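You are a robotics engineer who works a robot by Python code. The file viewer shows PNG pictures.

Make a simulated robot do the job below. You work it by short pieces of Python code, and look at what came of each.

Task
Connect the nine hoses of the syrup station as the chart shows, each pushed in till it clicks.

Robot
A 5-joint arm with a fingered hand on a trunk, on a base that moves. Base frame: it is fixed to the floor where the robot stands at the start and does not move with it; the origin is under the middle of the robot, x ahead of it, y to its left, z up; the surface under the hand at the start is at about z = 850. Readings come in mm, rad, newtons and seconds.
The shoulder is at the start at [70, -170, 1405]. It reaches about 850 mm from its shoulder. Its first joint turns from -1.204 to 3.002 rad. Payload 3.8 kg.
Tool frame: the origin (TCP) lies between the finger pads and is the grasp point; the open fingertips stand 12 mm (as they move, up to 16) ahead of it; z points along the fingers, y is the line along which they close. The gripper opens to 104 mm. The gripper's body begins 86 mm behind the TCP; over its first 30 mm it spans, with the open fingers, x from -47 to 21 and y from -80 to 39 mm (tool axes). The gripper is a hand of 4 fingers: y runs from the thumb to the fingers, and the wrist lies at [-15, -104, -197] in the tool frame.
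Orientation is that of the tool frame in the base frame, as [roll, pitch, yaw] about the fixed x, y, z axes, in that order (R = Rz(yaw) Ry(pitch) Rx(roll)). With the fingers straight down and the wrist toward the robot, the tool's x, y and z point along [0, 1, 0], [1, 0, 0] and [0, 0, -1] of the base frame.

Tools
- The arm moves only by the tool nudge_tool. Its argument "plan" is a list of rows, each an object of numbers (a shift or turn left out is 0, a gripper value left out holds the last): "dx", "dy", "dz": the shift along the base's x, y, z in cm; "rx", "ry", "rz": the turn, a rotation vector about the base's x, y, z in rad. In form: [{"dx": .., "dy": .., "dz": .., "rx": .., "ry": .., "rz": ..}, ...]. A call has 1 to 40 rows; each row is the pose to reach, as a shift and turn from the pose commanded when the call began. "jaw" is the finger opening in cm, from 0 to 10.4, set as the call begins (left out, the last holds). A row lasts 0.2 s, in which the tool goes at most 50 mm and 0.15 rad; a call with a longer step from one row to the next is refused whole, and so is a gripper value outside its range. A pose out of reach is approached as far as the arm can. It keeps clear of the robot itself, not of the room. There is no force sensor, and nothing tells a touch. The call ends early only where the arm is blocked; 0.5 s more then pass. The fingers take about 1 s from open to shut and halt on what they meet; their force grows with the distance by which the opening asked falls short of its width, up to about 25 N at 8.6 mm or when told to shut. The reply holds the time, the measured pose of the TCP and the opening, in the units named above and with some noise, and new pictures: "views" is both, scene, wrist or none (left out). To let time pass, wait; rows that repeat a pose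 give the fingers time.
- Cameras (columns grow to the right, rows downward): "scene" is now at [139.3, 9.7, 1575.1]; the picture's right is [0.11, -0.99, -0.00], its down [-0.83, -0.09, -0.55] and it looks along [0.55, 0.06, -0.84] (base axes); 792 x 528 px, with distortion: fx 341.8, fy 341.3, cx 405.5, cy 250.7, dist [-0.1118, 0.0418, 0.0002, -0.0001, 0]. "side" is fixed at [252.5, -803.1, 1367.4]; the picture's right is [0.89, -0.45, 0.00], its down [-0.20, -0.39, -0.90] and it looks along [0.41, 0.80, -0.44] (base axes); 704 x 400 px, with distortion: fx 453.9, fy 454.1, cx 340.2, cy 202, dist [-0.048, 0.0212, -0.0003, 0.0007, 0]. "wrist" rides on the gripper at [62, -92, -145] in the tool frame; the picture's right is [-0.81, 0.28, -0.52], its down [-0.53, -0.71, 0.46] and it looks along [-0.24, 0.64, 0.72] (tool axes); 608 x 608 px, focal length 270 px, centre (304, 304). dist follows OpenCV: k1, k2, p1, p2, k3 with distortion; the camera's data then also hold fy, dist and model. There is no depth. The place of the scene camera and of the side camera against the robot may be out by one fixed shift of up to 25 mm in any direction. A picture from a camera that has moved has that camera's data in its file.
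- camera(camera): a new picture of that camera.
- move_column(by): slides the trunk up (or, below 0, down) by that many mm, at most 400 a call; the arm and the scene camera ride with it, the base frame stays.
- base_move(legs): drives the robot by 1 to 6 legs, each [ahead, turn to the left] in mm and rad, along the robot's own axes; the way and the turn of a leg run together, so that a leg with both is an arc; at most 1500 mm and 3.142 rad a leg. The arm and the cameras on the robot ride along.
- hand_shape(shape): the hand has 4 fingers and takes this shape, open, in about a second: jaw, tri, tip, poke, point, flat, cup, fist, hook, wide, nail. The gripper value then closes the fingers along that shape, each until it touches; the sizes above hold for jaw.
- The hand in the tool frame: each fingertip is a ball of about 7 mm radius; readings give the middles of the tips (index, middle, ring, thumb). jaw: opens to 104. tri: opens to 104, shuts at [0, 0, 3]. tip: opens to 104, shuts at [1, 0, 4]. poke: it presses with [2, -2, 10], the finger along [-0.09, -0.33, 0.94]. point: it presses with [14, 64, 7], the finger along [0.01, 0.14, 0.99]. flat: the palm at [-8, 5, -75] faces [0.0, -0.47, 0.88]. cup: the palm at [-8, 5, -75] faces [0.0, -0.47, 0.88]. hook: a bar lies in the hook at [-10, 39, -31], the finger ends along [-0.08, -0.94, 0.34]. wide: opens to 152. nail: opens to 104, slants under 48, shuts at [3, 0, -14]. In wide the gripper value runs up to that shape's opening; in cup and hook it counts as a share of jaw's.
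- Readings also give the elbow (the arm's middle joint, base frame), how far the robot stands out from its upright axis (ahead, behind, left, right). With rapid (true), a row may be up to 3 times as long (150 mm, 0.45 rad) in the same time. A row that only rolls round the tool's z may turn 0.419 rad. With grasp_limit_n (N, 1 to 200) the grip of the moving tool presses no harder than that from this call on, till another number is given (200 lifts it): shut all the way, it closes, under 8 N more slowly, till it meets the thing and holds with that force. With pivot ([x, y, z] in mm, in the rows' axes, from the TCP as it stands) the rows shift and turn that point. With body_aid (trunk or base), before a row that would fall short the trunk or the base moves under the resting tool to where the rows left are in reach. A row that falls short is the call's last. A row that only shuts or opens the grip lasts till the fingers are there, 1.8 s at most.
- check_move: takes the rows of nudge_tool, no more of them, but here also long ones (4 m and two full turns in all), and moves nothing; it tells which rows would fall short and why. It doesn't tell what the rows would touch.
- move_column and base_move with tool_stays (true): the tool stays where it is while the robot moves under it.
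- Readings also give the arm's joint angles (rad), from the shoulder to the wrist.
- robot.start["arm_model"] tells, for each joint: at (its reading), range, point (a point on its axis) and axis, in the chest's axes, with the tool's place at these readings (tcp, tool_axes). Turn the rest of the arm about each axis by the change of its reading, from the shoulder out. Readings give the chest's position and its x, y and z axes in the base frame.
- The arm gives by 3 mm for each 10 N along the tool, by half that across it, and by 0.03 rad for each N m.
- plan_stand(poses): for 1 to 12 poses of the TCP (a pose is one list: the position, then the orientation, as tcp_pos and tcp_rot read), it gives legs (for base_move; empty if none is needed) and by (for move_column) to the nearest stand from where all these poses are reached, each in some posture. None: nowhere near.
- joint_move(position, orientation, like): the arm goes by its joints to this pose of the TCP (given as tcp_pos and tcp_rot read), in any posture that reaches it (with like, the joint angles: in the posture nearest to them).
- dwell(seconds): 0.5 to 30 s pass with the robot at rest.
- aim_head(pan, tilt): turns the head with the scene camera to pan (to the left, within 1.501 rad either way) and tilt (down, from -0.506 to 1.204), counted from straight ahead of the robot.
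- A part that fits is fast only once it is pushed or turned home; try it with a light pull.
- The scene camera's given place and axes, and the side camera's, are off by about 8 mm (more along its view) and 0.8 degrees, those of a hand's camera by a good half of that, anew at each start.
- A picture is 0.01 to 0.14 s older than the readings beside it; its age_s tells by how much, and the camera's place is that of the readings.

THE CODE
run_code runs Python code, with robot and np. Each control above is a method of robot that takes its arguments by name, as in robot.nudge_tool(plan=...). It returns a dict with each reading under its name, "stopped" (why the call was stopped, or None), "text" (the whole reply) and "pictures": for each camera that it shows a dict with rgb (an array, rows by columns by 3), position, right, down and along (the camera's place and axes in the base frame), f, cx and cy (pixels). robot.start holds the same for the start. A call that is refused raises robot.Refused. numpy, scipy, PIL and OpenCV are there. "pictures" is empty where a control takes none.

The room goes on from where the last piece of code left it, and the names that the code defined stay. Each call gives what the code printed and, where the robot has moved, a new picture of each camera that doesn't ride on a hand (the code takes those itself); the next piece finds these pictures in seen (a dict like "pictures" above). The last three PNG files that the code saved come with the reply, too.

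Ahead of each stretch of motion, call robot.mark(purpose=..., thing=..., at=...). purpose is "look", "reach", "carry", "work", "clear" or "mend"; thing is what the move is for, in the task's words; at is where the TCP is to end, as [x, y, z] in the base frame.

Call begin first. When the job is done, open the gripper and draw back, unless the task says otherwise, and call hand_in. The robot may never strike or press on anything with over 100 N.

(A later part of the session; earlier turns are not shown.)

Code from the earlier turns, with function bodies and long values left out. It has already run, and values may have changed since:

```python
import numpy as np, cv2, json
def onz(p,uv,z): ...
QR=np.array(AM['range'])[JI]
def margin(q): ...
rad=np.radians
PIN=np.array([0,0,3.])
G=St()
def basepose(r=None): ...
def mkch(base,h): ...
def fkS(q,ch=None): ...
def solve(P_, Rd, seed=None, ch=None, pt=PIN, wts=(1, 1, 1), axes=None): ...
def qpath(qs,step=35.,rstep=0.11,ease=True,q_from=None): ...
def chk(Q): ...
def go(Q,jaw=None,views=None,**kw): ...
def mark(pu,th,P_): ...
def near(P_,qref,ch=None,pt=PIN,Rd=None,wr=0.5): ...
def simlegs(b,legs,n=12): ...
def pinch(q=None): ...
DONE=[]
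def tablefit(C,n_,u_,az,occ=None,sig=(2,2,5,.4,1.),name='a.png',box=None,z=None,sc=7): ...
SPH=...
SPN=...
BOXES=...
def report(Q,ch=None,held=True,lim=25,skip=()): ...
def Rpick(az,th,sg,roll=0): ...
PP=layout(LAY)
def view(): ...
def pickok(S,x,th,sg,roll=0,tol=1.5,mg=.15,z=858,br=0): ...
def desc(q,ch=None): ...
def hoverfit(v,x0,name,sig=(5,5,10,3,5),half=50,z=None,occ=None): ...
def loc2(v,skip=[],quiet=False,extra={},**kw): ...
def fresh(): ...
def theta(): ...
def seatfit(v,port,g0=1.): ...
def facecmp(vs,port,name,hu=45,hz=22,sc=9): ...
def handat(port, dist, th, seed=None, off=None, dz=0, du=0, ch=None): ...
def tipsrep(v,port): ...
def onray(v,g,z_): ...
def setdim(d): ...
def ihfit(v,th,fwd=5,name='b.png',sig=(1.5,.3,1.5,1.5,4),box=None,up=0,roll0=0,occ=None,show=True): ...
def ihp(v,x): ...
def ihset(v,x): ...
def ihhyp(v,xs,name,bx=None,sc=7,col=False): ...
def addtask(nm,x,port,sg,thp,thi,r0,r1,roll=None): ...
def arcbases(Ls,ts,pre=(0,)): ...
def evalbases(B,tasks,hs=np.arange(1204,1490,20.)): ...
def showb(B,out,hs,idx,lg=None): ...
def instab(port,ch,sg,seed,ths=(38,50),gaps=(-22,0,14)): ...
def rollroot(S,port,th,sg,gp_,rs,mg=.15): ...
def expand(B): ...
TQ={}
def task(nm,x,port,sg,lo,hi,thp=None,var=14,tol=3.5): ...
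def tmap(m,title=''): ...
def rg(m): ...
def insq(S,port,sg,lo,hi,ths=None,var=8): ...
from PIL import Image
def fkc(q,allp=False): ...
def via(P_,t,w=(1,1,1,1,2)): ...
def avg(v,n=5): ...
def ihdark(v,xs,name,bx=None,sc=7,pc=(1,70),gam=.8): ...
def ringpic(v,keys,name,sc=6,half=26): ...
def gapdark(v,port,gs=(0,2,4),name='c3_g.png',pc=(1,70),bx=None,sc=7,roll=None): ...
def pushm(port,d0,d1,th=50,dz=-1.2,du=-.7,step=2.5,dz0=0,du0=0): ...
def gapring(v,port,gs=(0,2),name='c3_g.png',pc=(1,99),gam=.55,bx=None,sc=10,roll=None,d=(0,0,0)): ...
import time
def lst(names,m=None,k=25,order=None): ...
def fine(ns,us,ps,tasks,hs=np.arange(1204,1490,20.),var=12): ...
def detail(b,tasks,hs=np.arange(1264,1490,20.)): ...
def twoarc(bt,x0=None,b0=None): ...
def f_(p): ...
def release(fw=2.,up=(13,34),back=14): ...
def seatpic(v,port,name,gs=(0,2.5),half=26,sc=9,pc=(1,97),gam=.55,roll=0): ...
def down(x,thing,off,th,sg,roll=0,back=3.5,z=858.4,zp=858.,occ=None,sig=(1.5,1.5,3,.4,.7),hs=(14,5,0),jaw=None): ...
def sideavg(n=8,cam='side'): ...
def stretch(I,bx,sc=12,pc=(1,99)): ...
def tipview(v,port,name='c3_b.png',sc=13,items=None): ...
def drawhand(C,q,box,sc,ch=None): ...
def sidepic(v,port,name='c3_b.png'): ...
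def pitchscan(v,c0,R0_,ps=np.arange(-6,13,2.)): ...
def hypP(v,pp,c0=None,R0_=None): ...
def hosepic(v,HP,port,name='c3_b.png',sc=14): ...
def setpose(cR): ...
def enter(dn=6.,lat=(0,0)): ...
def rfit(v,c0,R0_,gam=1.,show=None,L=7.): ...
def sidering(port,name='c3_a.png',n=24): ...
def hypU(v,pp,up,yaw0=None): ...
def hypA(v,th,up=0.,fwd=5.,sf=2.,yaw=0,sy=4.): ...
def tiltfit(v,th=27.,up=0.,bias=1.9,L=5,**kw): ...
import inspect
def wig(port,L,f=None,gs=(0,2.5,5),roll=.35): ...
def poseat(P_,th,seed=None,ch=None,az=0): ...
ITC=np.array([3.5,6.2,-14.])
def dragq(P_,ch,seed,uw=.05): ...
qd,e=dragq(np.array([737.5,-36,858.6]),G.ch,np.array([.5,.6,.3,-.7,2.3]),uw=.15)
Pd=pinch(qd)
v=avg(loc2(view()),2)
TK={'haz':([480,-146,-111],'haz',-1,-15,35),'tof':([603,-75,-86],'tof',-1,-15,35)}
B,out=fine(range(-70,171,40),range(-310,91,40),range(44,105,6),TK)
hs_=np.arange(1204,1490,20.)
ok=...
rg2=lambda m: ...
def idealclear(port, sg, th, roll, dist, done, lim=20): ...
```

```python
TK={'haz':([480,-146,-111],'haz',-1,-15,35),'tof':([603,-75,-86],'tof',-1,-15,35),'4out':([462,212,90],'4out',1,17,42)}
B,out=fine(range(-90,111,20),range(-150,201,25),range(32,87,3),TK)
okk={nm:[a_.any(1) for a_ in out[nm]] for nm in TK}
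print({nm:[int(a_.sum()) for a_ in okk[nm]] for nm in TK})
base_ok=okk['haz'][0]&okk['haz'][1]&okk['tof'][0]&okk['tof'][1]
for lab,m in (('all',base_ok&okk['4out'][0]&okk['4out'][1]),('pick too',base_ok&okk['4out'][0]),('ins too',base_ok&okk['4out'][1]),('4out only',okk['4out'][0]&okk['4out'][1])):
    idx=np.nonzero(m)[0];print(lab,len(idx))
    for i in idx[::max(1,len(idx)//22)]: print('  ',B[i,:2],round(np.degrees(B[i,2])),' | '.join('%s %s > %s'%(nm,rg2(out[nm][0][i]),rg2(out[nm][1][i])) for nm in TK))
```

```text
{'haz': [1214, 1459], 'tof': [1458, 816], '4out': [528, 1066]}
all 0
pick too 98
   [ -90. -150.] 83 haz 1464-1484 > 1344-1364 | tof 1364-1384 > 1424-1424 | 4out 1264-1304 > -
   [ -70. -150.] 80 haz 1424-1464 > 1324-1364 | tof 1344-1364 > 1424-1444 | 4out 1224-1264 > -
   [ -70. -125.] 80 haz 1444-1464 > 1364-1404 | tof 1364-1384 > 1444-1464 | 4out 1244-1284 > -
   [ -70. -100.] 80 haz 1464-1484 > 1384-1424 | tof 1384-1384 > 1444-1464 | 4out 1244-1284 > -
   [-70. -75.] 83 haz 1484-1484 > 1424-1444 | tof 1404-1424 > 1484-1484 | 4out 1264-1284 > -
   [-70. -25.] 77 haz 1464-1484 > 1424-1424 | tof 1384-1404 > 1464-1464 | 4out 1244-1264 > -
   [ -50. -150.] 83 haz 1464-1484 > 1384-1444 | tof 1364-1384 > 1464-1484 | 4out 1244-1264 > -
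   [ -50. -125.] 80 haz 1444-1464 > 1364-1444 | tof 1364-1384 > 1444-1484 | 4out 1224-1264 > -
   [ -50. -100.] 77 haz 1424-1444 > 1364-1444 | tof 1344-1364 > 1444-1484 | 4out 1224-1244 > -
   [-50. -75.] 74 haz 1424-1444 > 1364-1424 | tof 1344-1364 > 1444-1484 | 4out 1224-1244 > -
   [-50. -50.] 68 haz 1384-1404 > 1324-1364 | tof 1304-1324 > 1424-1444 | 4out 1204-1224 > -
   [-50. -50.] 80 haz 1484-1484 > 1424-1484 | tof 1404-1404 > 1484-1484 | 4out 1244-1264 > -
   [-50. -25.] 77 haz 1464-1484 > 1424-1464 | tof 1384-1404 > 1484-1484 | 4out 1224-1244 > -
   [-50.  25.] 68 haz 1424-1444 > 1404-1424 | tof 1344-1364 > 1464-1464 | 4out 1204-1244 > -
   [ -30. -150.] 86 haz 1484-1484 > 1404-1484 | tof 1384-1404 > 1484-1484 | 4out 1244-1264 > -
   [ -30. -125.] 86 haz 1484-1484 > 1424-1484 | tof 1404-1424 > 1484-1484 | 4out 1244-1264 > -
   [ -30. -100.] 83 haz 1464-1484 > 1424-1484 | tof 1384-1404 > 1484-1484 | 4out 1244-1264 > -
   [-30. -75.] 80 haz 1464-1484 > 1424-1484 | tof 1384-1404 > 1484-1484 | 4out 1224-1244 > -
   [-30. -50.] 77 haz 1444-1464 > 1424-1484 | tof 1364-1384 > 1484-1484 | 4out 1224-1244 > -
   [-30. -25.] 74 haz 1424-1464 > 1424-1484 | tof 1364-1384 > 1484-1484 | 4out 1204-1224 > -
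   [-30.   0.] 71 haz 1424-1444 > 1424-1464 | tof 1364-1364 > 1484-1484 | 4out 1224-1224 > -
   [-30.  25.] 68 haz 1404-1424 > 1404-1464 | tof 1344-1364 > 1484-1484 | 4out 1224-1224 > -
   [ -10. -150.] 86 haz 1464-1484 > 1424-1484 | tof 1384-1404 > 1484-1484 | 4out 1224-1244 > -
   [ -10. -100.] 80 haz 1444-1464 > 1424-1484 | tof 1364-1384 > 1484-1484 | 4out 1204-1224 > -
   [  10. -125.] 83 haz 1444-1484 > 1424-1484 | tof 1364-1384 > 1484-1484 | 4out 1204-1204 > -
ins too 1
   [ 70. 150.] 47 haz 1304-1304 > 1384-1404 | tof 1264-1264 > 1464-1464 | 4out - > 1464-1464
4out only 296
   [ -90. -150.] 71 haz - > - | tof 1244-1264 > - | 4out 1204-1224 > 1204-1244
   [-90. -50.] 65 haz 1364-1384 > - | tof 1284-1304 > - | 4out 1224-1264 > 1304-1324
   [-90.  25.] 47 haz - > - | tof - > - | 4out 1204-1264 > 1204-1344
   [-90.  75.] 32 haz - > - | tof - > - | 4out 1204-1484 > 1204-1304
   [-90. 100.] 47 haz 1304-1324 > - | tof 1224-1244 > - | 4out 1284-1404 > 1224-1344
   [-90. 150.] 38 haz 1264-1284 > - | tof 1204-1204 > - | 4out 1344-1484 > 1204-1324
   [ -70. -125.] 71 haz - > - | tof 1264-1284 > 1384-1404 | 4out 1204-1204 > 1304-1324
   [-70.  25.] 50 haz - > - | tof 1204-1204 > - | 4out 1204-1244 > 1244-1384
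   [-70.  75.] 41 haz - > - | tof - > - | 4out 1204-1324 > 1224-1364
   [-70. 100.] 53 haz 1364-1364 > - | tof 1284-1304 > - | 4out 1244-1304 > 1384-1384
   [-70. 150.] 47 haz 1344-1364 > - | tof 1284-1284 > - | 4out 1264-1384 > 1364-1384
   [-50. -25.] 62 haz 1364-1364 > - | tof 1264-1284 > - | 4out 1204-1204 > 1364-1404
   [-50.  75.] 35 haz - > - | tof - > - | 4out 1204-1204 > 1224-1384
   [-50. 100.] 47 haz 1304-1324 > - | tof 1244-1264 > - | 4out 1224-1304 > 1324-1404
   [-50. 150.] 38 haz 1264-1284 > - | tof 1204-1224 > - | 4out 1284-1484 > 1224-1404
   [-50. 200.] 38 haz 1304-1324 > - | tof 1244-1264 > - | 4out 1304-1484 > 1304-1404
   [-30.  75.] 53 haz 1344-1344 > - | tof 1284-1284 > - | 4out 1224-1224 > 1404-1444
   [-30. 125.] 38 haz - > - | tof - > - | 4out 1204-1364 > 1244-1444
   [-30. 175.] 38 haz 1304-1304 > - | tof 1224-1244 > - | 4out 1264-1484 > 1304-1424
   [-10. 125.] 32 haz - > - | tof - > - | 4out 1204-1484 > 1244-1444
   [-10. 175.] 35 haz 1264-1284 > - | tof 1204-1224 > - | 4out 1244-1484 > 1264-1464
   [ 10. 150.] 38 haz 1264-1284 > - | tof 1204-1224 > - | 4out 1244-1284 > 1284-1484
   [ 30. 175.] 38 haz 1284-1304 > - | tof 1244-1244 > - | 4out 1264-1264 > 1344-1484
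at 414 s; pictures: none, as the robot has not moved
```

```python
for b_ in ([-3.2,178.1,42.],[20,190,48],[-3,178,55],[30,150,52],[10,90,60],[-30,10,68]):
    detail(b_,TK,hs=np.arange(1224,1490,20.))
```

```text
base [-3.2, 178.1, 42.0] h [1224 1244 1264 1284 1304 1324 1344 1364 1384 1404 1424 1444 1464 1484]
  haz pick     -     -     - -12.5  -5.5  -0.1   4.4   8.3  11.7  14.8  17.5  20.1  22.4  24.6
  haz haz     -     -     -     -     -     -     -     -     -     -     -     -     - 60/58
  tof pick     -  -6.1  -0.5   3.8   7.5  10.7  13.6  16.2  18.5  20.5  22.4  24.2  25.7  27.2
  tof tof     -     -     -     -     -     -     -     -     -     -     -     -     -     -
  4out pick     -   1.4   2.4   3.2   3.9   4.4   4.9   5.2   5.4   5.6   5.7   5.8   5.9   5.9
  4out 4out     -     -  9/ 3 10/ 4 11/ 5 13/ 7 14/ 8 15/ 9 17/11 19/12 20/14 22/15 24/17     -
base [20, 190, 48] h [1224 1244 1264 1284 1304 1324 1344 1364 1384 1404 1424 1444 1464 1484]
  haz pick     -     -     -     -     -     -  -2.2   2.2   6.0   9.4  12.4  15.1  17.7  20.0
  haz haz     -     -     -     -     -     -     -     -     - -9/-2     -     -     -     -
  tof pick     -     -     -     -   1.3   5.6   9.3  12.4  15.2  17.6  19.9  21.9  23.7  25.4
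  tof tof     -     -     -     -     -     -     -     -     -     -     -     -     -     -
  4out pick     -     -  11.7  11.7  11.7  11.7  11.6  11.5  11.4  11.3  11.2  11.0  10.9  10.7
  4out 4out     -     -     -     -     -  3/-4  4/-2  6/-0  8/ 2 10/ 3 12/ 5 15/ 7 17/ 9 19/11
base [-3, 178, 55] h [1224 1244 1264 1284 1304 1324 1344 1364 1384 1404 1424 1444 1464 1484]
  haz pick     -     -     -     -     -     -     -  -5.0  -0.9   2.7   5.9   8.9  11.7  14.3
  haz haz     -     -     -     -     -     -     -     -     -     -  6/14 -1/ 3     -     -
  tof pick     -     -     -     -     -  -0.6   3.5   7.1  10.2  13.0  15.5  17.8  20.0  22.0
  tof tof     -     -     -     -     -     -     -     -     -     -     -     -     -     -
  4out pick     -     -  16.6  15.8  15.4  15.1  14.9  14.7  14.5  14.4  14.2  14.0  13.9  13.7
  4out 4out     -     -     -     -     - -4/-11 -2/-9  0/-7  3/-5     -     - 10/ 2 13/ 4     -
base [30, 150, 52] h [1224 1244 1264 1284 1304 1324 1344 1364 1384 1404 1424 1444 1464 1484]
  haz pick     -     -     -     -     -     -  -1.6   2.7   6.4   9.8  12.7  15.4  17.9  20.2
  haz haz     -     -     -     -     -     -     -     -     -  2/ 7 -2/-2 -8/-9 -13/-17 -24/-34
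  tof pick     -     -     -     -   0.8   5.5   9.4  12.8  15.7  18.3  20.7  22.8  24.8  26.6
  tof tof     -     -     -     -     -     -     -     -     -     -     -     -     -     -
  4out pick     -     -     -  13.3  13.7  14.0  14.2  14.3  14.3  14.4  14.4  14.3  14.3  14.2
  4out 4out     -     -     -     -     -     -  3/-3     -     -  9/ 2     -     -     -     -
base [10, 90, 60] h [1224 1244 1264 1284 1304 1324 1344 1364 1384 1404 1424 1444 1464 1484]
  haz pick     -     -     -     -     - -12.7  -7.3  -2.7   1.3   4.8   7.9  10.8  13.4  15.8
  haz haz     -     -     -     -     -     -     -     -     -     -  4/ 5  1/-1 -2/-6 -6/-11
  tof pick     -     -     -     -  -5.1   0.3   4.7   8.5  11.8  14.8  17.5  19.9  22.2  24.3
  tof tof     -     -     -     -     -     -     -     -     -     -     -     -     - 20/20
  4out pick     -     -  12.4  13.6  14.6  15.3  15.9  16.4  16.8  17.1  17.4  17.5  17.7  17.8
  4out 4out     -     -     -     -     -     -     -  2/-5     -     -     -     -     -     -
base [-30, 10, 68] h [1224 1244 1264 1284 1304 1324 1344 1364 1384 1404 1424 1444 1464 1484]
  haz pick     -     -     -     - -27.9 -20.5 -14.7  -9.8  -5.5  -1.7   1.7   4.8   7.7  10.4
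  haz haz     -     -     -     -     -     -     -     -     -  1/ 2 -2/-3 -4/-7 -7/-11 -11/-15
  tof pick     -     -     - -18.2 -10.8  -5.2  -0.6   3.5   7.0  10.3  13.3  16.0  18.6  21.1
  tof tof     -     -     -     -     -     -     -     -     -     -     -     - 18/20 13/13
  4out pick   2.4   5.0   7.2   9.2  10.9  12.3  13.5  14.6  15.5  16.2  16.9  17.4  17.9  18.3
  4out 4out     -     -     -     -     - -0/-8  2/-6     -     -     -     -     -     -     -
at 414 s; pictures: none, as the robot has not moved
```

```python
def fine2(ns,us,ps,tasks,hs=np.arange(1204,1490,20.),var=12,tol=6):
    B=np.array([[n_,u_,rad(p_),0] for n_ in ns for u_ in us for p_ in ps]);S_=np.repeat(B,len(hs),0);S_[:,3]=np.tile(hs,len(B));out={}
    for nm,(x,port,sg,lo,hi) in tasks.items():
        a=pickok(S_,np.array(x,float),44 if sg<0 else 28,sg,roll=-3 if sg<0 else 0,tol=tol)[0].reshape(len(B),-1) if x is not None else None
        c=insq(S_,port,sg,lo,hi,var=var)[0].reshape(len(B),-1) if port else None;out[nm]=(a,c)
    return B,out
TK={'haz':([480,-146,-111],'haz',-1,-25,45),'tof':([603,-75,-86],'tof',-1,-25,45),'4out':([462,212,90],'4out',1,13,42)}
B,out=fine2(range(-110,91,20),range(-150,201,25),range(32,87,3),TK)
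okk={nm:out[nm][0].any(1)&out[nm][1].any(1) for nm in TK}
for lab,m in (('all',okk['haz']&okk['tof']&okk['4out']),('haz+4out',okk['haz']&okk['4out']),('tof+4out',okk['tof']&okk['4out'])):
    idx=np.nonzero(m)[0];print(lab,len(idx))
    for i in idx[::max(1,len(idx)//22)]: print('  ',B[i,:2],round(np.degrees(B[i,2])),' | '.join('%s %s > %s'%(nm,rg2(out[nm][0][i]),rg2(out[nm][1][i])) for nm in TK))
```

```text
all 10
   [ -70. -150.] 74 haz 1404-1404 > 1264-1324 | tof 1264-1324 > 1384-1424 | 4out 1204-1244 > 1244-1284
   [ -70. -125.] 71 haz 1404-1404 > 1244-1244 | tof 1264-1304 > 1384-1404 | 4out 1204-1244 > 1264-1304
   [ -70. -125.] 74 haz 1384-1424 > 1304-1364 | tof 1304-1344 > 1404-1424 | 4out 1204-1264 > 1304-1304
   [ -70. -100.] 71 haz 1384-1424 > 1284-1344 | tof 1284-1324 > 1404-1404 | 4out 1204-1264 > 1304-1324
   [-70. -75.] 71 haz 1384-1424 > 1324-1364 | tof 1304-1344 > 1424-1424 | 4out 1204-1284 > 1344-1344
   [-50. -75.] 68 haz 1384-1404 > 1304-1364 | tof 1284-1324 > 1404-1424 | 4out 1204-1224 > 1344-1384
   [-50. -50.] 65 haz 1384-1384 > 1304-1344 | tof 1264-1304 > 1404-1424 | 4out 1204-1244 > 1324-1384
   [-50. -25.] 65 haz 1364-1404 > 1324-1384 | tof 1284-1324 > 1424-1424 | 4out 1204-1244 > 1364-1404
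   [-30. -50.] 65 haz 1384-1384 > 1304-1384 | tof 1264-1304 > 1424-1444 | 4out 1204-1204 > 1344-1384
   [-30.   0.] 62 haz 1364-1384 > 1324-1404 | tof 1284-1324 > 1424-1444 | 4out 1204-1224 > 1384-1424
haz+4out 35
   [ -90. -150.] 77 haz 1384-1444 > 1284-1304 | tof 1304-1344 > - | 4out 1204-1304 > 1244-1244
   [ -90. -125.] 74 haz 1384-1424 > 1264-1304 | tof 1284-1344 > - | 4out 1204-1284 > 1244-1264
   [ -90. -100.] 71 haz 1364-1424 > 1264-1264 | tof 1284-1324 > - | 4out 1204-1284 > 1244-1284
   [-90. -75.] 71 haz 1384-1444 > 1304-1324 | tof 1304-1344 > - | 4out 1224-1304 > 1304-1304
   [-90. -50.] 68 haz 1364-1424 > 1304-1304 | tof 1304-1344 > - | 4out 1224-1304 > 1304-1304
   [ -70. -150.] 74 haz 1404-1404 > 1264-1324 | tof 1264-1324 > 1384-1424 | 4out 1204-1244 > 1244-1284
   [ -70. -125.] 71 haz 1404-1404 > 1244-1244 | tof 1264-1304 > 1384-1404 | 4out 1204-1244 > 1264-1304
   [ -70. -125.] 74 haz 1384-1424 > 1304-1364 | tof 1304-1344 > 1404-1424 | 4out 1204-1264 > 1304-1304
   [ -70. -100.] 71 haz 1384-1424 > 1284-1344 | tof 1284-1324 > 1404-1404 | 4out 1204-1264 > 1304-1324
   [-70. -75.] 68 haz 1384-1404 > 1284-1324 | tof 1284-1324 > - | 4out 1204-1264 > 1304-1344
   [-70. -75.] 71 haz 1384-1424 > 1324-1364 | tof 1304-1344 > 1424-1424 | 4out 1204-1284 > 1344-1344
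   [-70. -50.] 65 haz 1364-1384 > 1264-1284 | tof 1264-1304 > - | 4out 1204-1264 > 1304-1344
   [-70. -50.] 68 haz 1364-1424 > 1324-1364 | tof 1304-1344 > - | 4out 1204-1284 > 1344-1344
   [-70. -25.] 65 haz 1364-1404 > 1304-1324 | tof 1284-1324 > - | 4out 1204-1284 > 1344-1364
   [-70.   0.] 62 haz 1344-1404 > 1304-1304 | tof 1284-1324 > - | 4out 1204-1284 > 1324-1364
   [-50. -75.] 68 haz 1384-1404 > 1304-1364 | tof 1284-1324 > 1404-1424 | 4out 1204-1224 > 1344-1384
   [-50. -50.] 65 haz 1384-1384 > 1304-1344 | tof 1264-1304 > 1404-1424 | 4out 1204-1244 > 1324-1384
   [-50. -25.] 62 haz 1364-1364 > 1284-1324 | tof 1264-1304 > - | 4out 1204-1244 > 1324-1384
   [-50. -25.] 65 haz 1364-1404 > 1324-1384 | tof 1284-1324 > 1424-1424 | 4out 1204-1244 > 1364-1404
   [-50.   0.] 62 haz 1344-1384 > 1324-1364 | tof 1284-1324 > - | 4out 1204-1264 > 1364-1404
   [-50.   0.] 65 haz 1364-1424 > 1344-1404 | tof 1304-1344 > - | 4out 1204-1264 > 1404-1404
   [-50.  25.] 59 haz 1344-1384 > 1324-1324 | tof 1284-1304 > - | 4out 1204-1264 > 1344-1404
   [-50.  25.] 62 haz 1364-1404 > 1344-1364 | tof 1304-1344 > - | 4out 1204-1264 > 1384-1404
   [-50.  50.] 62 haz 1384-1424 > 1364-1384 | tof 1304-1344 > - | 4out 1204-1264 > 1404-1404
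   [-30. -50.] 65 haz 1384-1384 > 1304-1384 | tof 1264-1304 > 1424-1444 | 4out 1204-1204 > 1344-1384
   [-30.   0.] 59 haz 1364-1364 > 1304-1344 | tof 1264-1284 > - | 4out 1204-1224 > 1324-1424
   [-30.   0.] 62 haz 1364-1384 > 1324-1404 | tof 1284-1324 > 1424-1444 | 4out 1204-1224 > 1384-1424
   [-30.  25.] 56 haz 1344-1344 > 1284-1304 | tof 1244-1284 > - | 4out 1204-1224 > 1324-1444
   [-30.  25.] 59 haz 1344-1384 > 1324-1364 | tof 1284-1304 > - | 4out 1204-1244 > 1364-1404
   [-30.  25.] 62 haz 1364-1404 > 1364-1404 | tof 1304-1324 > - | 4out 1204-1244 > 1424-1444
   [-30.  50.] 56 haz 1324-1364 > 1324-1344 | tof 1264-1304 > - | 4out 1204-1244 > 1364-1444
   [-30.  50.] 59 haz 1344-1384 > 1344-1384 | tof 1284-1324 > - | 4out 1224-1244 > 1404-1444
   [-30.  75.] 59 haz 1364-1404 > 1384-1384 | tof 1304-1344 > - | 4out 1224-1244 > 1424-1444
   [-10.  50.] 56 haz 1344-1364 > 1324-1384 | tof 1264-1304 > - | 4out 1224-1224 > 1384-1484
   [-10. 100.] 53 haz 1344-1364 > 1364-1364 | tof 1284-1304 > - | 4out 1244-1244 > 1404-1464
tof+4out 18
   [ -70. -150.] 71 haz - > - | tof 1224-1284 > 1364-1384 | 4out 1204-1204 > 1244-1284
   [ -70. -150.] 74 haz 1404-1404 > 1264-1324 | tof 1264-1324 > 1384-1424 | 4out 1204-1244 > 1244-1284
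   [ -70. -125.] 68 haz - > - | tof 1224-1264 > 1364-1384 | 4out 1204-1204 > 1244-1324
   [ -70. -125.] 71 haz 1404-1404 > 1244-1244 | tof 1264-1304 > 1384-1404 | 4out 1204-1244 > 1264-1304
   [ -70. -125.] 74 haz 1384-1424 > 1304-1364 | tof 1304-1344 > 1404-1424 | 4out 1204-1264 > 1304-1304
   [ -70. -100.] 68 haz 1384-1384 > - | tof 1244-1304 > 1384-1384 | 4out 1204-1244 > 1264-1324
   [ -70. -100.] 71 haz 1384-1424 > 1284-1344 | tof 1284-1324 > 1404-1404 | 4out 1204-1264 > 1304-1324
   [-70. -75.] 71 haz 1384-1424 > 1324-1364 | tof 1304-1344 > 1424-1424 | 4out 1204-1284 > 1344-1344
   [ -50. -150.] 74 haz - > 1284-1384 | tof 1264-1324 > 1404-1444 | 4out 1204-1204 > 1284-1324
   [ -50. -125.] 71 haz - > 1264-1364 | tof 1264-1304 > 1404-1424 | 4out 1204-1204 > 1284-1344
   [ -50. -100.] 68 haz - > 1264-1344 | tof 1244-1304 > 1404-1424 | 4out 1204-1204 > 1284-1364
   [-50. -75.] 65 haz - > 1264-1264 | tof 1244-1284 > 1384-1404 | 4out 1204-1204 > 1284-1344
   [-50. -75.] 68 haz 1384-1404 > 1304-1364 | tof 1284-1324 > 1404-1424 | 4out 1204-1224 > 1344-1384
   [-50. -50.] 65 haz 1384-1384 > 1304-1344 | tof 1264-1304 > 1404-1424 | 4out 1204-1244 > 1324-1384
   [-50. -25.] 65 haz 1364-1404 > 1324-1384 | tof 1284-1324 > 1424-1424 | 4out 1204-1244 > 1364-1404
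   [-30. -50.] 65 haz 1384-1384 > 1304-1384 | tof 1264-1304 > 1424-1444 | 4out 1204-1204 > 1344-1384
   [-30. -25.] 62 haz - > 1304-1364 | tof 1264-1304 > 1424-1424 | 4out 1204-1204 > 1344-1384
   [-30.   0.] 62 haz 1364-1384 > 1324-1404 | tof 1284-1324 > 1424-1444 | 4out 1204-1224 > 1384-1424
at 414 s; pictures: none, as the robot has not moved
```

```python
for b_ in ([-30,0,62.],[-40,-15,63.5],[-35,-10,64],[-20,0,62.5]):
    detail(b_,TK,hs=np.arange(1204,1470,20.))
for bt in ([-35,-10,63.5],):
    for x0 in ([-100,0,-100,0],[100,0,100,0],[-100,-.5,-100,.8]):
        L_=twoarc(bt,x0);print(L_,simlegs(basepose()[0],L_)[[6,12,18,24]].round(2).tolist())
```

```text
base [-30, 0, 62.0] h [1204 1224 1244 1264 1284 1304 1324 1344 1364 1384 1404 1424 1444 1464]
  haz pick     -     -     -     -     -     -     -     -   0.8   4.4   7.6  10.5  13.1  15.6
  haz haz     -     -     -     -     - -9/64 -11/-4 -13/-12 -15/-16 -17/-19 -20/-23 -23/-27     - 58/58
  tof pick     -     - -15.8  -8.7  -3.2   1.4   5.4   8.9  12.1  15.0  17.7  20.2  22.5  24.6
  tof tof     -     -     -     -     -     -     -     -     -     -     -  6/12  2/ 3     -
  4out pick   2.2   4.5   6.6   8.3   9.9  11.2  12.3  13.3  14.1  14.9  15.5  16.0  16.4  16.8
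  4out 4out     -     -     -     -     -     -  9/ 2 11/ 4 12/ 5     -     - 19/10     -     -
base [-40, -15, 63.5] h [1204 1224 1244 1264 1284 1304 1324 1344 1364 1384 1404 1424 1444 1464]
  haz pick     -     -     -     -     -     -     -     -  -0.4   3.2   6.4   9.3  12.0  14.5
  haz haz     -     -     -     - -8/64 -11/64 -13/-9 -15/-14 -17/-18 -19/-21 -22/-25     - 59/-35 57/58
  tof pick     -     - -16.1  -9.2  -3.8   0.7   4.7   8.2  11.4  14.3  17.0  19.5  21.9  24.1
  tof tof     -     -     -     -     -     -     -     -     -     -     -  4/ 9 -1/ 1     -
  4out pick   1.0   3.4   5.5   7.4   9.0  10.4  11.6  12.7  13.6  14.4  15.1  15.7  16.2  16.6
  4out 4out     -     -     -     -     -  8/ 1 10/ 3 11/ 4     -     - 17/ 9 20/11     -     -
base [-35, -10, 64] h [1204 1224 1244 1264 1284 1304 1324 1344 1364 1384 1404 1424 1444 1464]
  haz pick     -     -     -     -     -     -     -     -  -1.5   2.1   5.4   8.4  11.2  13.7
  haz haz     -     -     -     -     -     - -9/65 -11/-8 -13/-13 -15/-17 -17/-20 -20/-24 -24/-28 59/59
  tof pick     -     - -19.9 -11.6  -5.7  -0.8   3.3   7.0  10.4  13.4  16.2  18.7  21.1  23.4
  tof tof     -     -     -     -     -     -     -     -     -     -     -     -  4/ 6     -
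  4out pick   1.1   3.6   5.8   7.7   9.3  10.8  12.0  13.1  14.0  14.8  15.5  16.1  16.6  17.0
  4out 4out     -     -     -     -     -     -  8/ 1 10/ 2 12/ 4     -     -     -     -     -
base [-20, 0, 62.5] h [1204 1224 1244 1264 1284 1304 1324 1344 1364 1384 1404 1424 1444 1464]
  haz pick     -     -     -     -     -     -     -     -   0.8   4.4   7.6  10.5  13.1  15.5
  haz haz     -     -     -     -     -     - -7/65 -9/-6 -11/-11 -13/-15 -15/-18 -17/-22 -20/-26     -
  tof pick     -     - -17.7  -9.7  -3.9   0.9   5.1   8.7  12.0  14.9  17.6  20.1  22.4  24.6
  tof tof     -     -     -     -     -     -     -     -     -     -     -     -  7/ 9  3/ 2
  4out pick   3.7   6.0   8.0   9.7  11.2  12.5  13.5  14.5  15.3  15.9  16.5  17.0  17.4  17.8
  4out 4out     -     -     -     -     -     -  8/ 1  9/ 2 11/ 4     -     -     -     -     -
[[-90.563, 1.132], [-108.343, -0.757]] [[-26.72, 140.09, 1.3], [-26.19, 95.41, 1.87], [-20.51, 41.87, 1.49], [-35.03, -9.99, 1.11]]
[[-90.563, 1.132], [-108.343, -0.757]] [[-26.72, 140.09, 1.3], [-26.19, 95.41, 1.87], [-20.51, 41.87, 1.49], [-35.03, -9.99, 1.11]]
[[-90.563, 1.132], [-108.343, -0.757]] [[-26.72, 140.09, 1.3], [-26.19, 95.41, 1.87], [-20.51, 41.87, 1.49], [-35.03, -9.99, 1.11]]
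at 414 s; pictures: none, as the robot has not moved
```

```python
print(QR)
def inscheck(port,sg,b_,h,seed=None,L=None):
    ch=mkch([b_[0],b_[1],rad(b_[2])],h);sv=G.sg;G.sg=sg
    if seed is None:
        ok,R,qa=insq(np.array([[b_[0],b_[1],rad(b_[2]),h]]),port,sg,-35,45,var=99);seed=qa[0]
    q=seed;Q=[]
    for dist,th_ in (L or (((60,40),(34,40),(19,50),(6,51),(22,51)) if sg<0 else ((60,26),(34,26),(18,30),(5,31),(20,31)))):
        q=handat(port,dist,th_,q,off=np.zeros(3),ch=ch);Q.append(q);p_,R=fkS(q,ch);print('  ',dist,th_,q.round(2),'roll',round(np.degrees(np.arcsin(-R[2,1]))),'margin',margin(q[None]).round(2))
    G.sg=sv;report(Q[:3],ch,held=False,lim=20,skip=[port]);return Q
bM=[-35,-10,63.5]
for h in (1370,1390):
    print(h);inscheck('haz',-1,bM,h)
    ch=mkch([bM[0],bM[1],rad(bM[2])],h);ok,q,res=pickok(np.array([[bM[0],bM[1],rad(bM[2]),h]]),np.array([480,-146,-111.]),44,-1,roll=-6,tol=9);print(q.round(2),res,margin(q))
print('4out');inscheck('4out',1,bM,1420);inscheck('4out',1,bM,1450,seed=np.array([.33,.58,.82,-.97,2.61]))
print('tof');inscheck('tof',-1,bM,1435)
```

```text
[[-1.15  2.97]
 [-0.4   2.57]
 [ 0.03  2.51]
 [-2.01  2.01]
 [-3.    3.  ]]
1370
   60 40 [-0.35  1.19  1.47 -0.03  0.52] roll -19 margin [0.8]
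   34 40 [-0.23  1.1   1.29  0.17  0.48] roll -27 margin [0.92]
   19 50 [-0.19  1.07  1.33  0.01  0.25] roll -18 margin [0.96]
   6 51 [-0.14  1.03  1.24  0.08  0.22] roll -21 margin [1.02]
   22 51 [-0.2   1.07  1.36 -0.04  0.23] roll -16 margin [0.95]
clear rack/rpip:8@2 rack/rdip:10@2 rack/ttip:11@2 rack/tip2:12@2 rack/itip:13@2 rack/idip:17@2 rack/mpip:17@2 rack/mdip:17@2 | margin 0.8
[[-0.56  0.79  1.69 -1.8   1.37]] [-3.85] [0.21]
1390
   60 40 [-0.3   1.09  1.4   0.05  0.44] roll -22 margin [0.86]
   34 40 [-0.18  1.01  1.19  0.27  0.42] roll -30 margin [0.98]
   19 50 [-0.15  1.    1.25  0.08  0.19] roll -20 margin [1.]
   6 51 [-0.09  0.97  1.16  0.16  0.17] roll -23 margin [1.06]
   22 51 [-0.16  1.    1.28  0.03  0.17] roll -18 margin [0.99]
clear rack/rpip:8@2 rack/rdip:10@2 rack/ttip:11@2 rack/tip2:12@2 rack/itip:13@2 rack/idip:17@2 rack/mpip:17@2 rack/mdip:17@2 | margin 0.86
[[-0.52  0.73  1.61 -1.75  1.35]] [-0.18] [0.26]
4out
   60 26 [ 0.29  0.66  0.81 -1.43  2.64] roll 6 margin [0.36]
   34 26 [ 0.41  0.68  0.61 -1.29  2.59] roll 9 margin [0.42]
   18 30 [ 0.43  0.69  0.55 -1.18  2.64] roll 12 margin [0.37]
   5 31 [ 0.51  0.69  0.42 -1.08  2.62] roll 15 margin [0.38]
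   20 31 [ 0.4   0.69  0.6  -1.2   2.66] roll 13 margin [0.34]
clear 4in/tip2:4@1 rack/cam:7@2 rack/tip2:8@2 rack/ttip:10@2 rack/itip:12@2 rack/idip:16@2 | margin 0.36
   60 26 [ 0.34  0.64  0.65 -1.27  2.65] roll 9 margin [0.35]
   34 26 [ 0.51  0.66  0.35 -1.07  2.58] roll 13 margin [0.32]
   18 30 [ 0.59  0.67  0.19 -0.88  2.6 ] roll 18 margin [0.15]
AIM ERR 4.901191579821179
   5 31 [ 0.62  0.68  0.1  -0.76  2.61] roll 21 margin [0.07]
   20 31 [ 0.52  0.66  0.31 -0.96  2.65] roll 17 margin [0.28]
clear 4in/tip2:6@1 rack/cam:7@2 rack/tip2:8@2 rack/ttip:10@2 rack/itip:12@2 rack/idip:16@2 | margin 0.15
tof
   60 40 [-0.7   1.37  1.44 -0.09  0.54] roll 5 margin [0.46]
   34 40 [-0.54  1.23  1.24  0.15  0.46] roll -5 margin [0.61]
   19 50 [-0.48  1.19  1.27  0.    0.22] roll 2 margin [0.67]
   6 51 [-0.41  1.14  1.18  0.09  0.18] roll -1 margin [0.74]
   22 51 [-0.49  1.19  1.31 -0.05  0.2 ] roll 4 margin [0.66]
clear rack/rpip:8@2 rack/rdip:10@2 rack/ttip:11@2 rack/tip2:12@2 rack/itip:13@2 rack/idip:17@2 rack/mpip:17@2 rack/mdip:17@2 | margin 0.46
at 414 s; pictures: none, as the robot has not moved
```

```python
zc=Pd[2]+.7;q1=near([Pd[0]+.5,Pd[1]-1,zc],qd,wr=2);q=q1;Ql=[]
for P_ in ([724,-29,zc],[702,-38,zc],[674,-42,zc]):
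    q=solve(np.array(P_,float),fkS(qd)[1],q,wts=(1,1,.3))[0];Ql.append(q);print(desc(q))
Q1=qpath([q1],step=10);Q2=qpath(Ql,q_from=q1,step=13);report(list(Q1)+list(Q2),held=False,lim=8);print(len(Q1),len(Q2))
p_,R=fkS(Ql[-1]);print((p_+R@ITC).round(1))
```

```text
q [ 0.37  0.64  0.47 -0.79  2.15] pinch [724. -29. 862.] az 12 el -4 roll 10 cam [ 717.   41. 1028.] wrist [ 626.   33. 1037.] elbow [ 391.   34. 1199.]
q [ 0.21  0.64  0.7  -0.91  2.27] pinch [702. -38. 862.] az 10 el -4 roll 8 cam [ 695.   36. 1026.] wrist [ 604.   32. 1034.] elbow [ 363.    6. 1184.]
q [ 0.05  0.65  0.92 -0.99  2.36] pinch [674. -42. 861.] az 10 el -3 roll 7 cam [ 664.   35. 1024.] wrist [ 573.   31. 1031.] elbow [ 333.  -25. 1175.]
clear block/imid:2@2 table/itip:2@4 block/ipip:3@2 table/idip:4@4 table/rpip:5@7 rack/cam:6@2 table/ttip:6@12 rack/ttip:7@2 block/idip:8@2 | margin 0.19
5 8
[675.2 -49.3 860.4]
at 414 s; pictures: none, as the robot has not moved
```

```python
q1=near([Pd[0],Pd[1],zc-.3],qd,wr=2);q=q1;Ql=[]
for P_ in ([724,-28,zc-.8],[702,-38,zc-1.3],[674,-42,zc-1.7]):
    q=solve(np.array(P_,float),fkS(qd)[1],q,wts=(1,1,.3))[0];Ql.append(q)
Q1=qpath([q1],step=10);Q2=qpath(Ql,q_from=q1,step=13);report(list(Q1)+list(Q2),held=False,lim=6)
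mark('reach','blue hose',fkS(q1)[0]);r=go(Q1)
mark('work','blue hose',fkS(Q2[-1])[0]);r=go(Q2,views='wrist')
v=avg(loc2(view()),1);im=v['avg'];Image.fromarray((np.clip(im/np.percentile(im,99),0,1)**.8*255).astype(np.uint8)).resize((1000,1000)).save('c3_a.png')
```

```text
clear table/itip:1@12 block/imid:3@2 table/idip:3@4 block/ipip:4@2 table/ttip:4@10 table/rpip:4@12 rack/cam:6@2 | margin 0.2
time_s: 415.6
tcp_pos: [722.3, 159.3, 856.3]
tcp_rot: [-2.96, -0.401, 0.349]
finger_gap: 2.9
shape: nail
fingertips: [[4.3, 8.2, -13.3], [-8.8, -4.2, -48.2], [-25.5, -7.2, -54.6], [4.1, -10.5, -15.3]]
joint angles: [0.429, 0.642, 0.0, 0.41, 0.0, -0.745, 2.054]
elbow: [380.8, 138.6, 1209.2]
out of reach, approached as far as the arm can: row 4 (row 4: the arm is stretched; short by 3.0 mm and 0.017 rad)
joints allow a turn about the tool's z of: [0.0, 0.0]
trunk travel left (down, up): [-896.0, 44.0]
robot x, y, heading: [-47.1, 171.8, 0.984]
stands out: [469.0, 272.0, 309.0, 694.0]
chest position: [-48.1, 171.3, 1442.9]
chest axes: [[0.5549, 0.8319, 0.0004], [-0.8319, 0.5549, -0.0005], [-0.0006, -0.0001, 1.0]]
head pan, tilt: [-1.201, 0.852]
t 415.6 stop None pinch [736.6 -25.2 870.6] err [ 1.6 -1.1  9.3] [-1.72 -0.04 -0.17] gap 2.9 dq [-0.082  0.008  0.175 -0.121  0.034] base [ -3.2 178.1] 42.04 1442.9
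t 417.8 stop None pinch [674.2 -41.7 867. ] err [ 0.1 -0.   7.1] [-1.05  0.34 -0.18] gap 4.1 dq [-0.008  0.009  0.038 -0.046 -0.003] base [ -3.2 178.1] 42.04 1442.9
marks 4out A B D E p4o m0 m1 lB maxres 0.45 d [ 0.7  0.3 -0.4  0.7 -0.6 -0.9] pinch [674.3 -42.5 866.7] off [ 0.2 -0.5  6.9]
at 418 s; pictures: scene, side, c3_a.png
```

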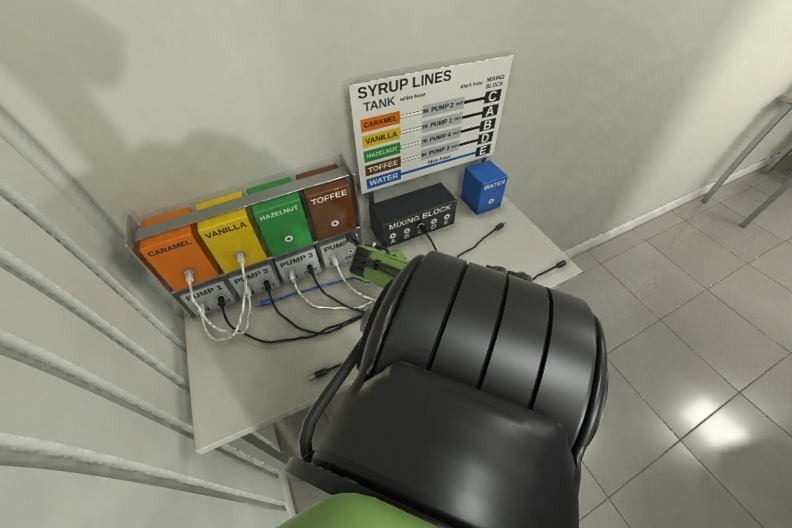

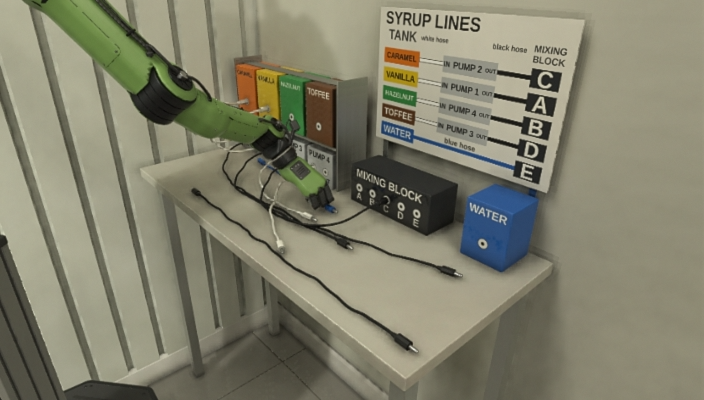

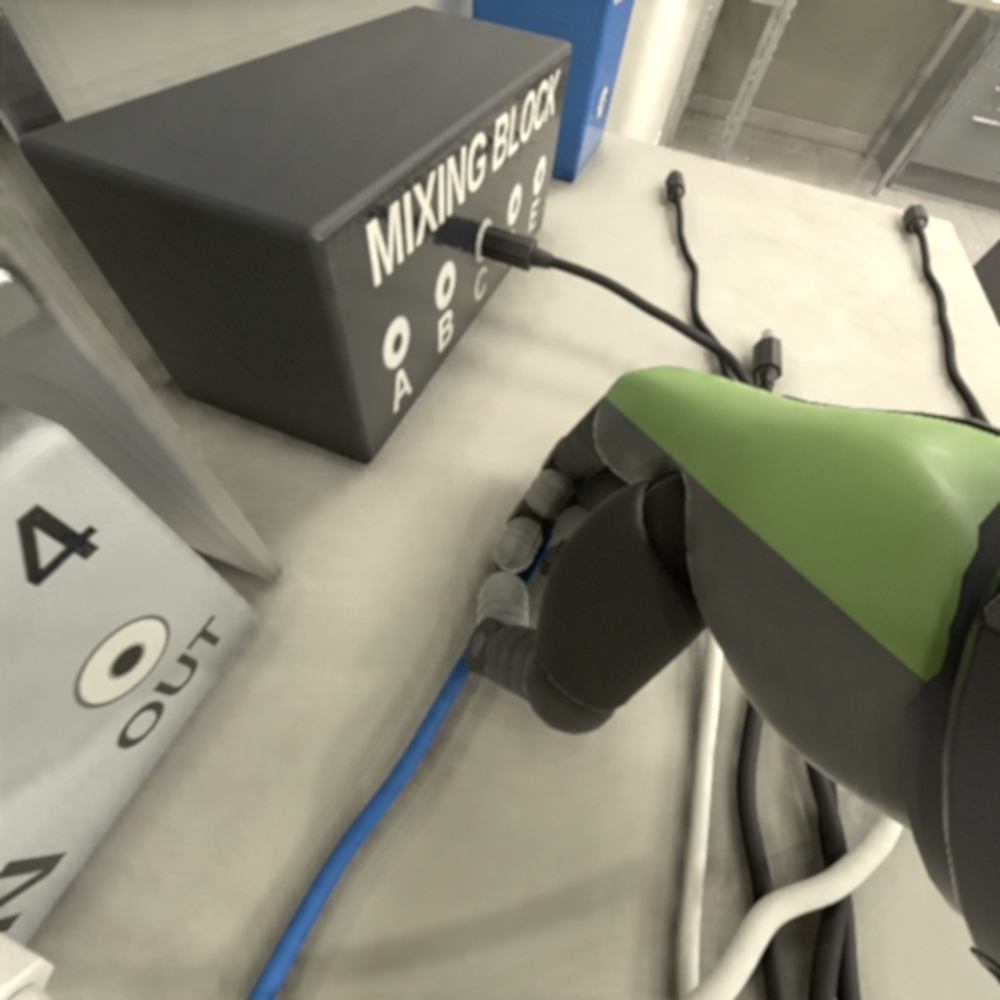

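```python
print(r['text'])
Cs_=sideavg(6);Image.fromarray(stretch(Cs_['avg'],(285,160,385,240),12,(1,99.5))).save('c3_a.png')
```

```text
time_s: 417.8
tcp_pos: [666.7, 127.2, 852.7]
tcp_rot: [-3.009, -0.436, 0.271]
finger_gap: 4.1
shape: nail
fingertips: [[4.1, 9.1, -13.7], [-9.0, -3.9, -47.0], [-25.5, -7.2, -54.6], [4.1, -10.5, -15.3]]
joint angles: [0.049, 0.66, 0.0, 0.946, 0.0, -1.026, 2.354]
elbow: [332.7, 56.2, 1174.6]
joints allow a turn about the tool's z of: [0.0, 0.0]
trunk travel left (down, up): [-896.0, 44.0]
robot x, y, heading: [-47.1, 171.8, 0.984]
stands out: [418.0, 272.0, 309.0, 662.0]
chest position: [-47.4, 172.3, 1441.9]
chest axes: [[0.5549, 0.8319, 0.0002], [-0.8319, 0.5549, 0.0001], [0.0, -0.0002, 1.0]]
head pan, tilt: [-1.201, 0.852]
at 418 s; pictures: c3_a.png
```

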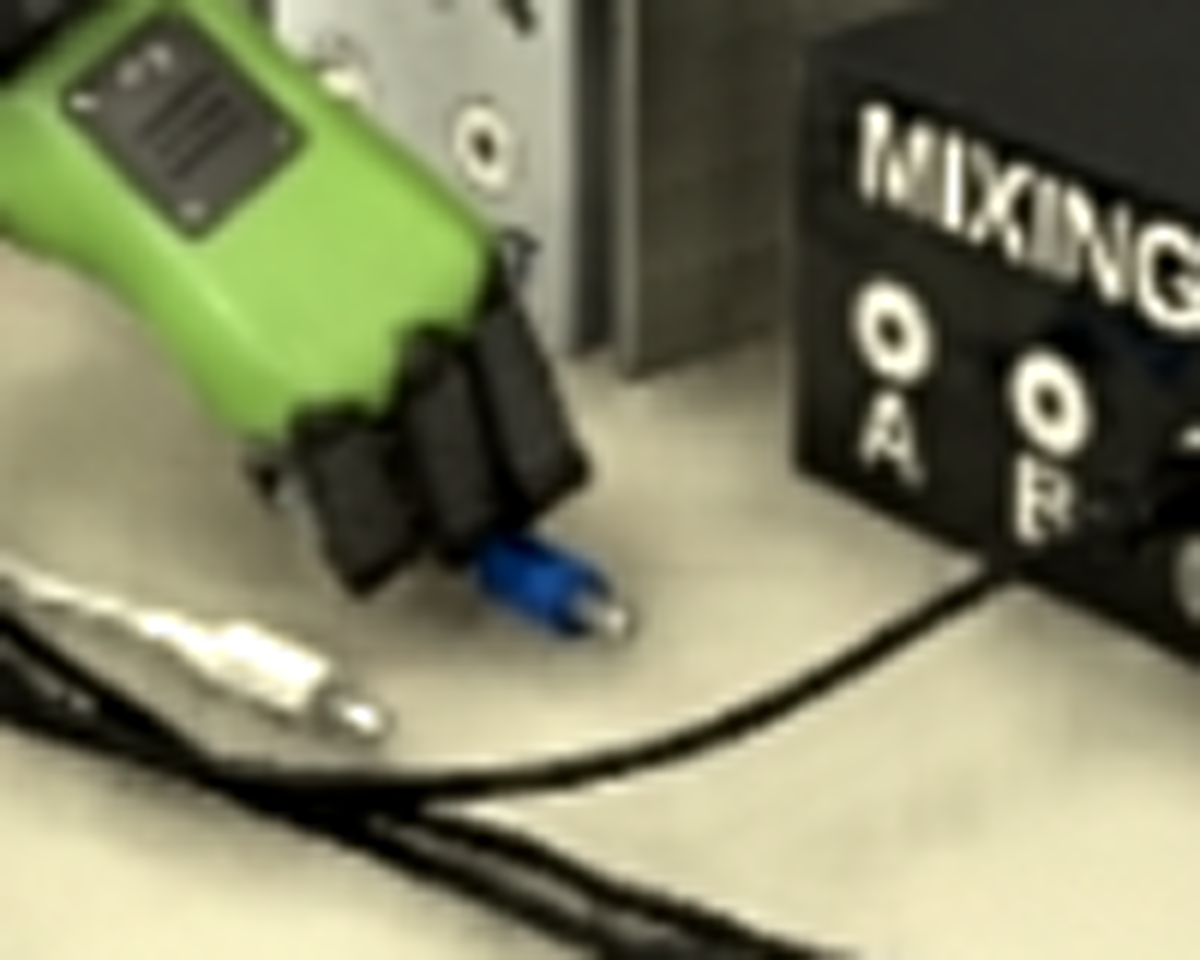

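```python
print(onz(Cs_,[285+545/12-.5,160+585/12-.5],858).round(1),onz(Cs_,[285+630/12-.5,160+625/12-.5],858).round(1))
P0=pinch(G.q);q1=near(P0+[2,0,10],G.q,wr=2);q2=near(P0+[0,0,30],q1,wr=2)
Q=qpath([q1,q2],step=12,ease=False);print(chk(Q))
mark('clear','blue hose',fkS(q2)[0]);r=go(Q,views='wrist')
v=avg(loc2(view()),1);im=v['avg'];Image.fromarray((np.clip(im/np.percentile(im,99),0,1)**.8*255).astype(np.uint8)).resize((1000,1000)).save('c3_a.png')
Cs_=sideavg(6);Image.fromarray(stretch(Cs_['avg'],(285,160,385,240),12,(1,99.5))).save('c3_b.png')
```

```text
[667.4 -90.7 858. ] [ 668.9 -115.1  858. ]
every row is in reach
t 418.9 stop None pinch [674.5 -42.2 894.1] err [ 0.3 -0.5  4.3] [-0.85  0.56 -0.14] gap 3.3 dq [-0.002  0.005  0.023 -0.033 -0.009] base [ -3.2 178.1] 42.04 1442.9
marks 4out A B D E p4o m0 m1 maxres 0.43 d [ 0.1  0.6 -0.7  0.3 -1.   0.5] pinch [674.  -42.3 894.4] off [ 0.  -0.3  4.6]
at 419 s; pictures: scene, side, c3_a.png, c3_b.png
```

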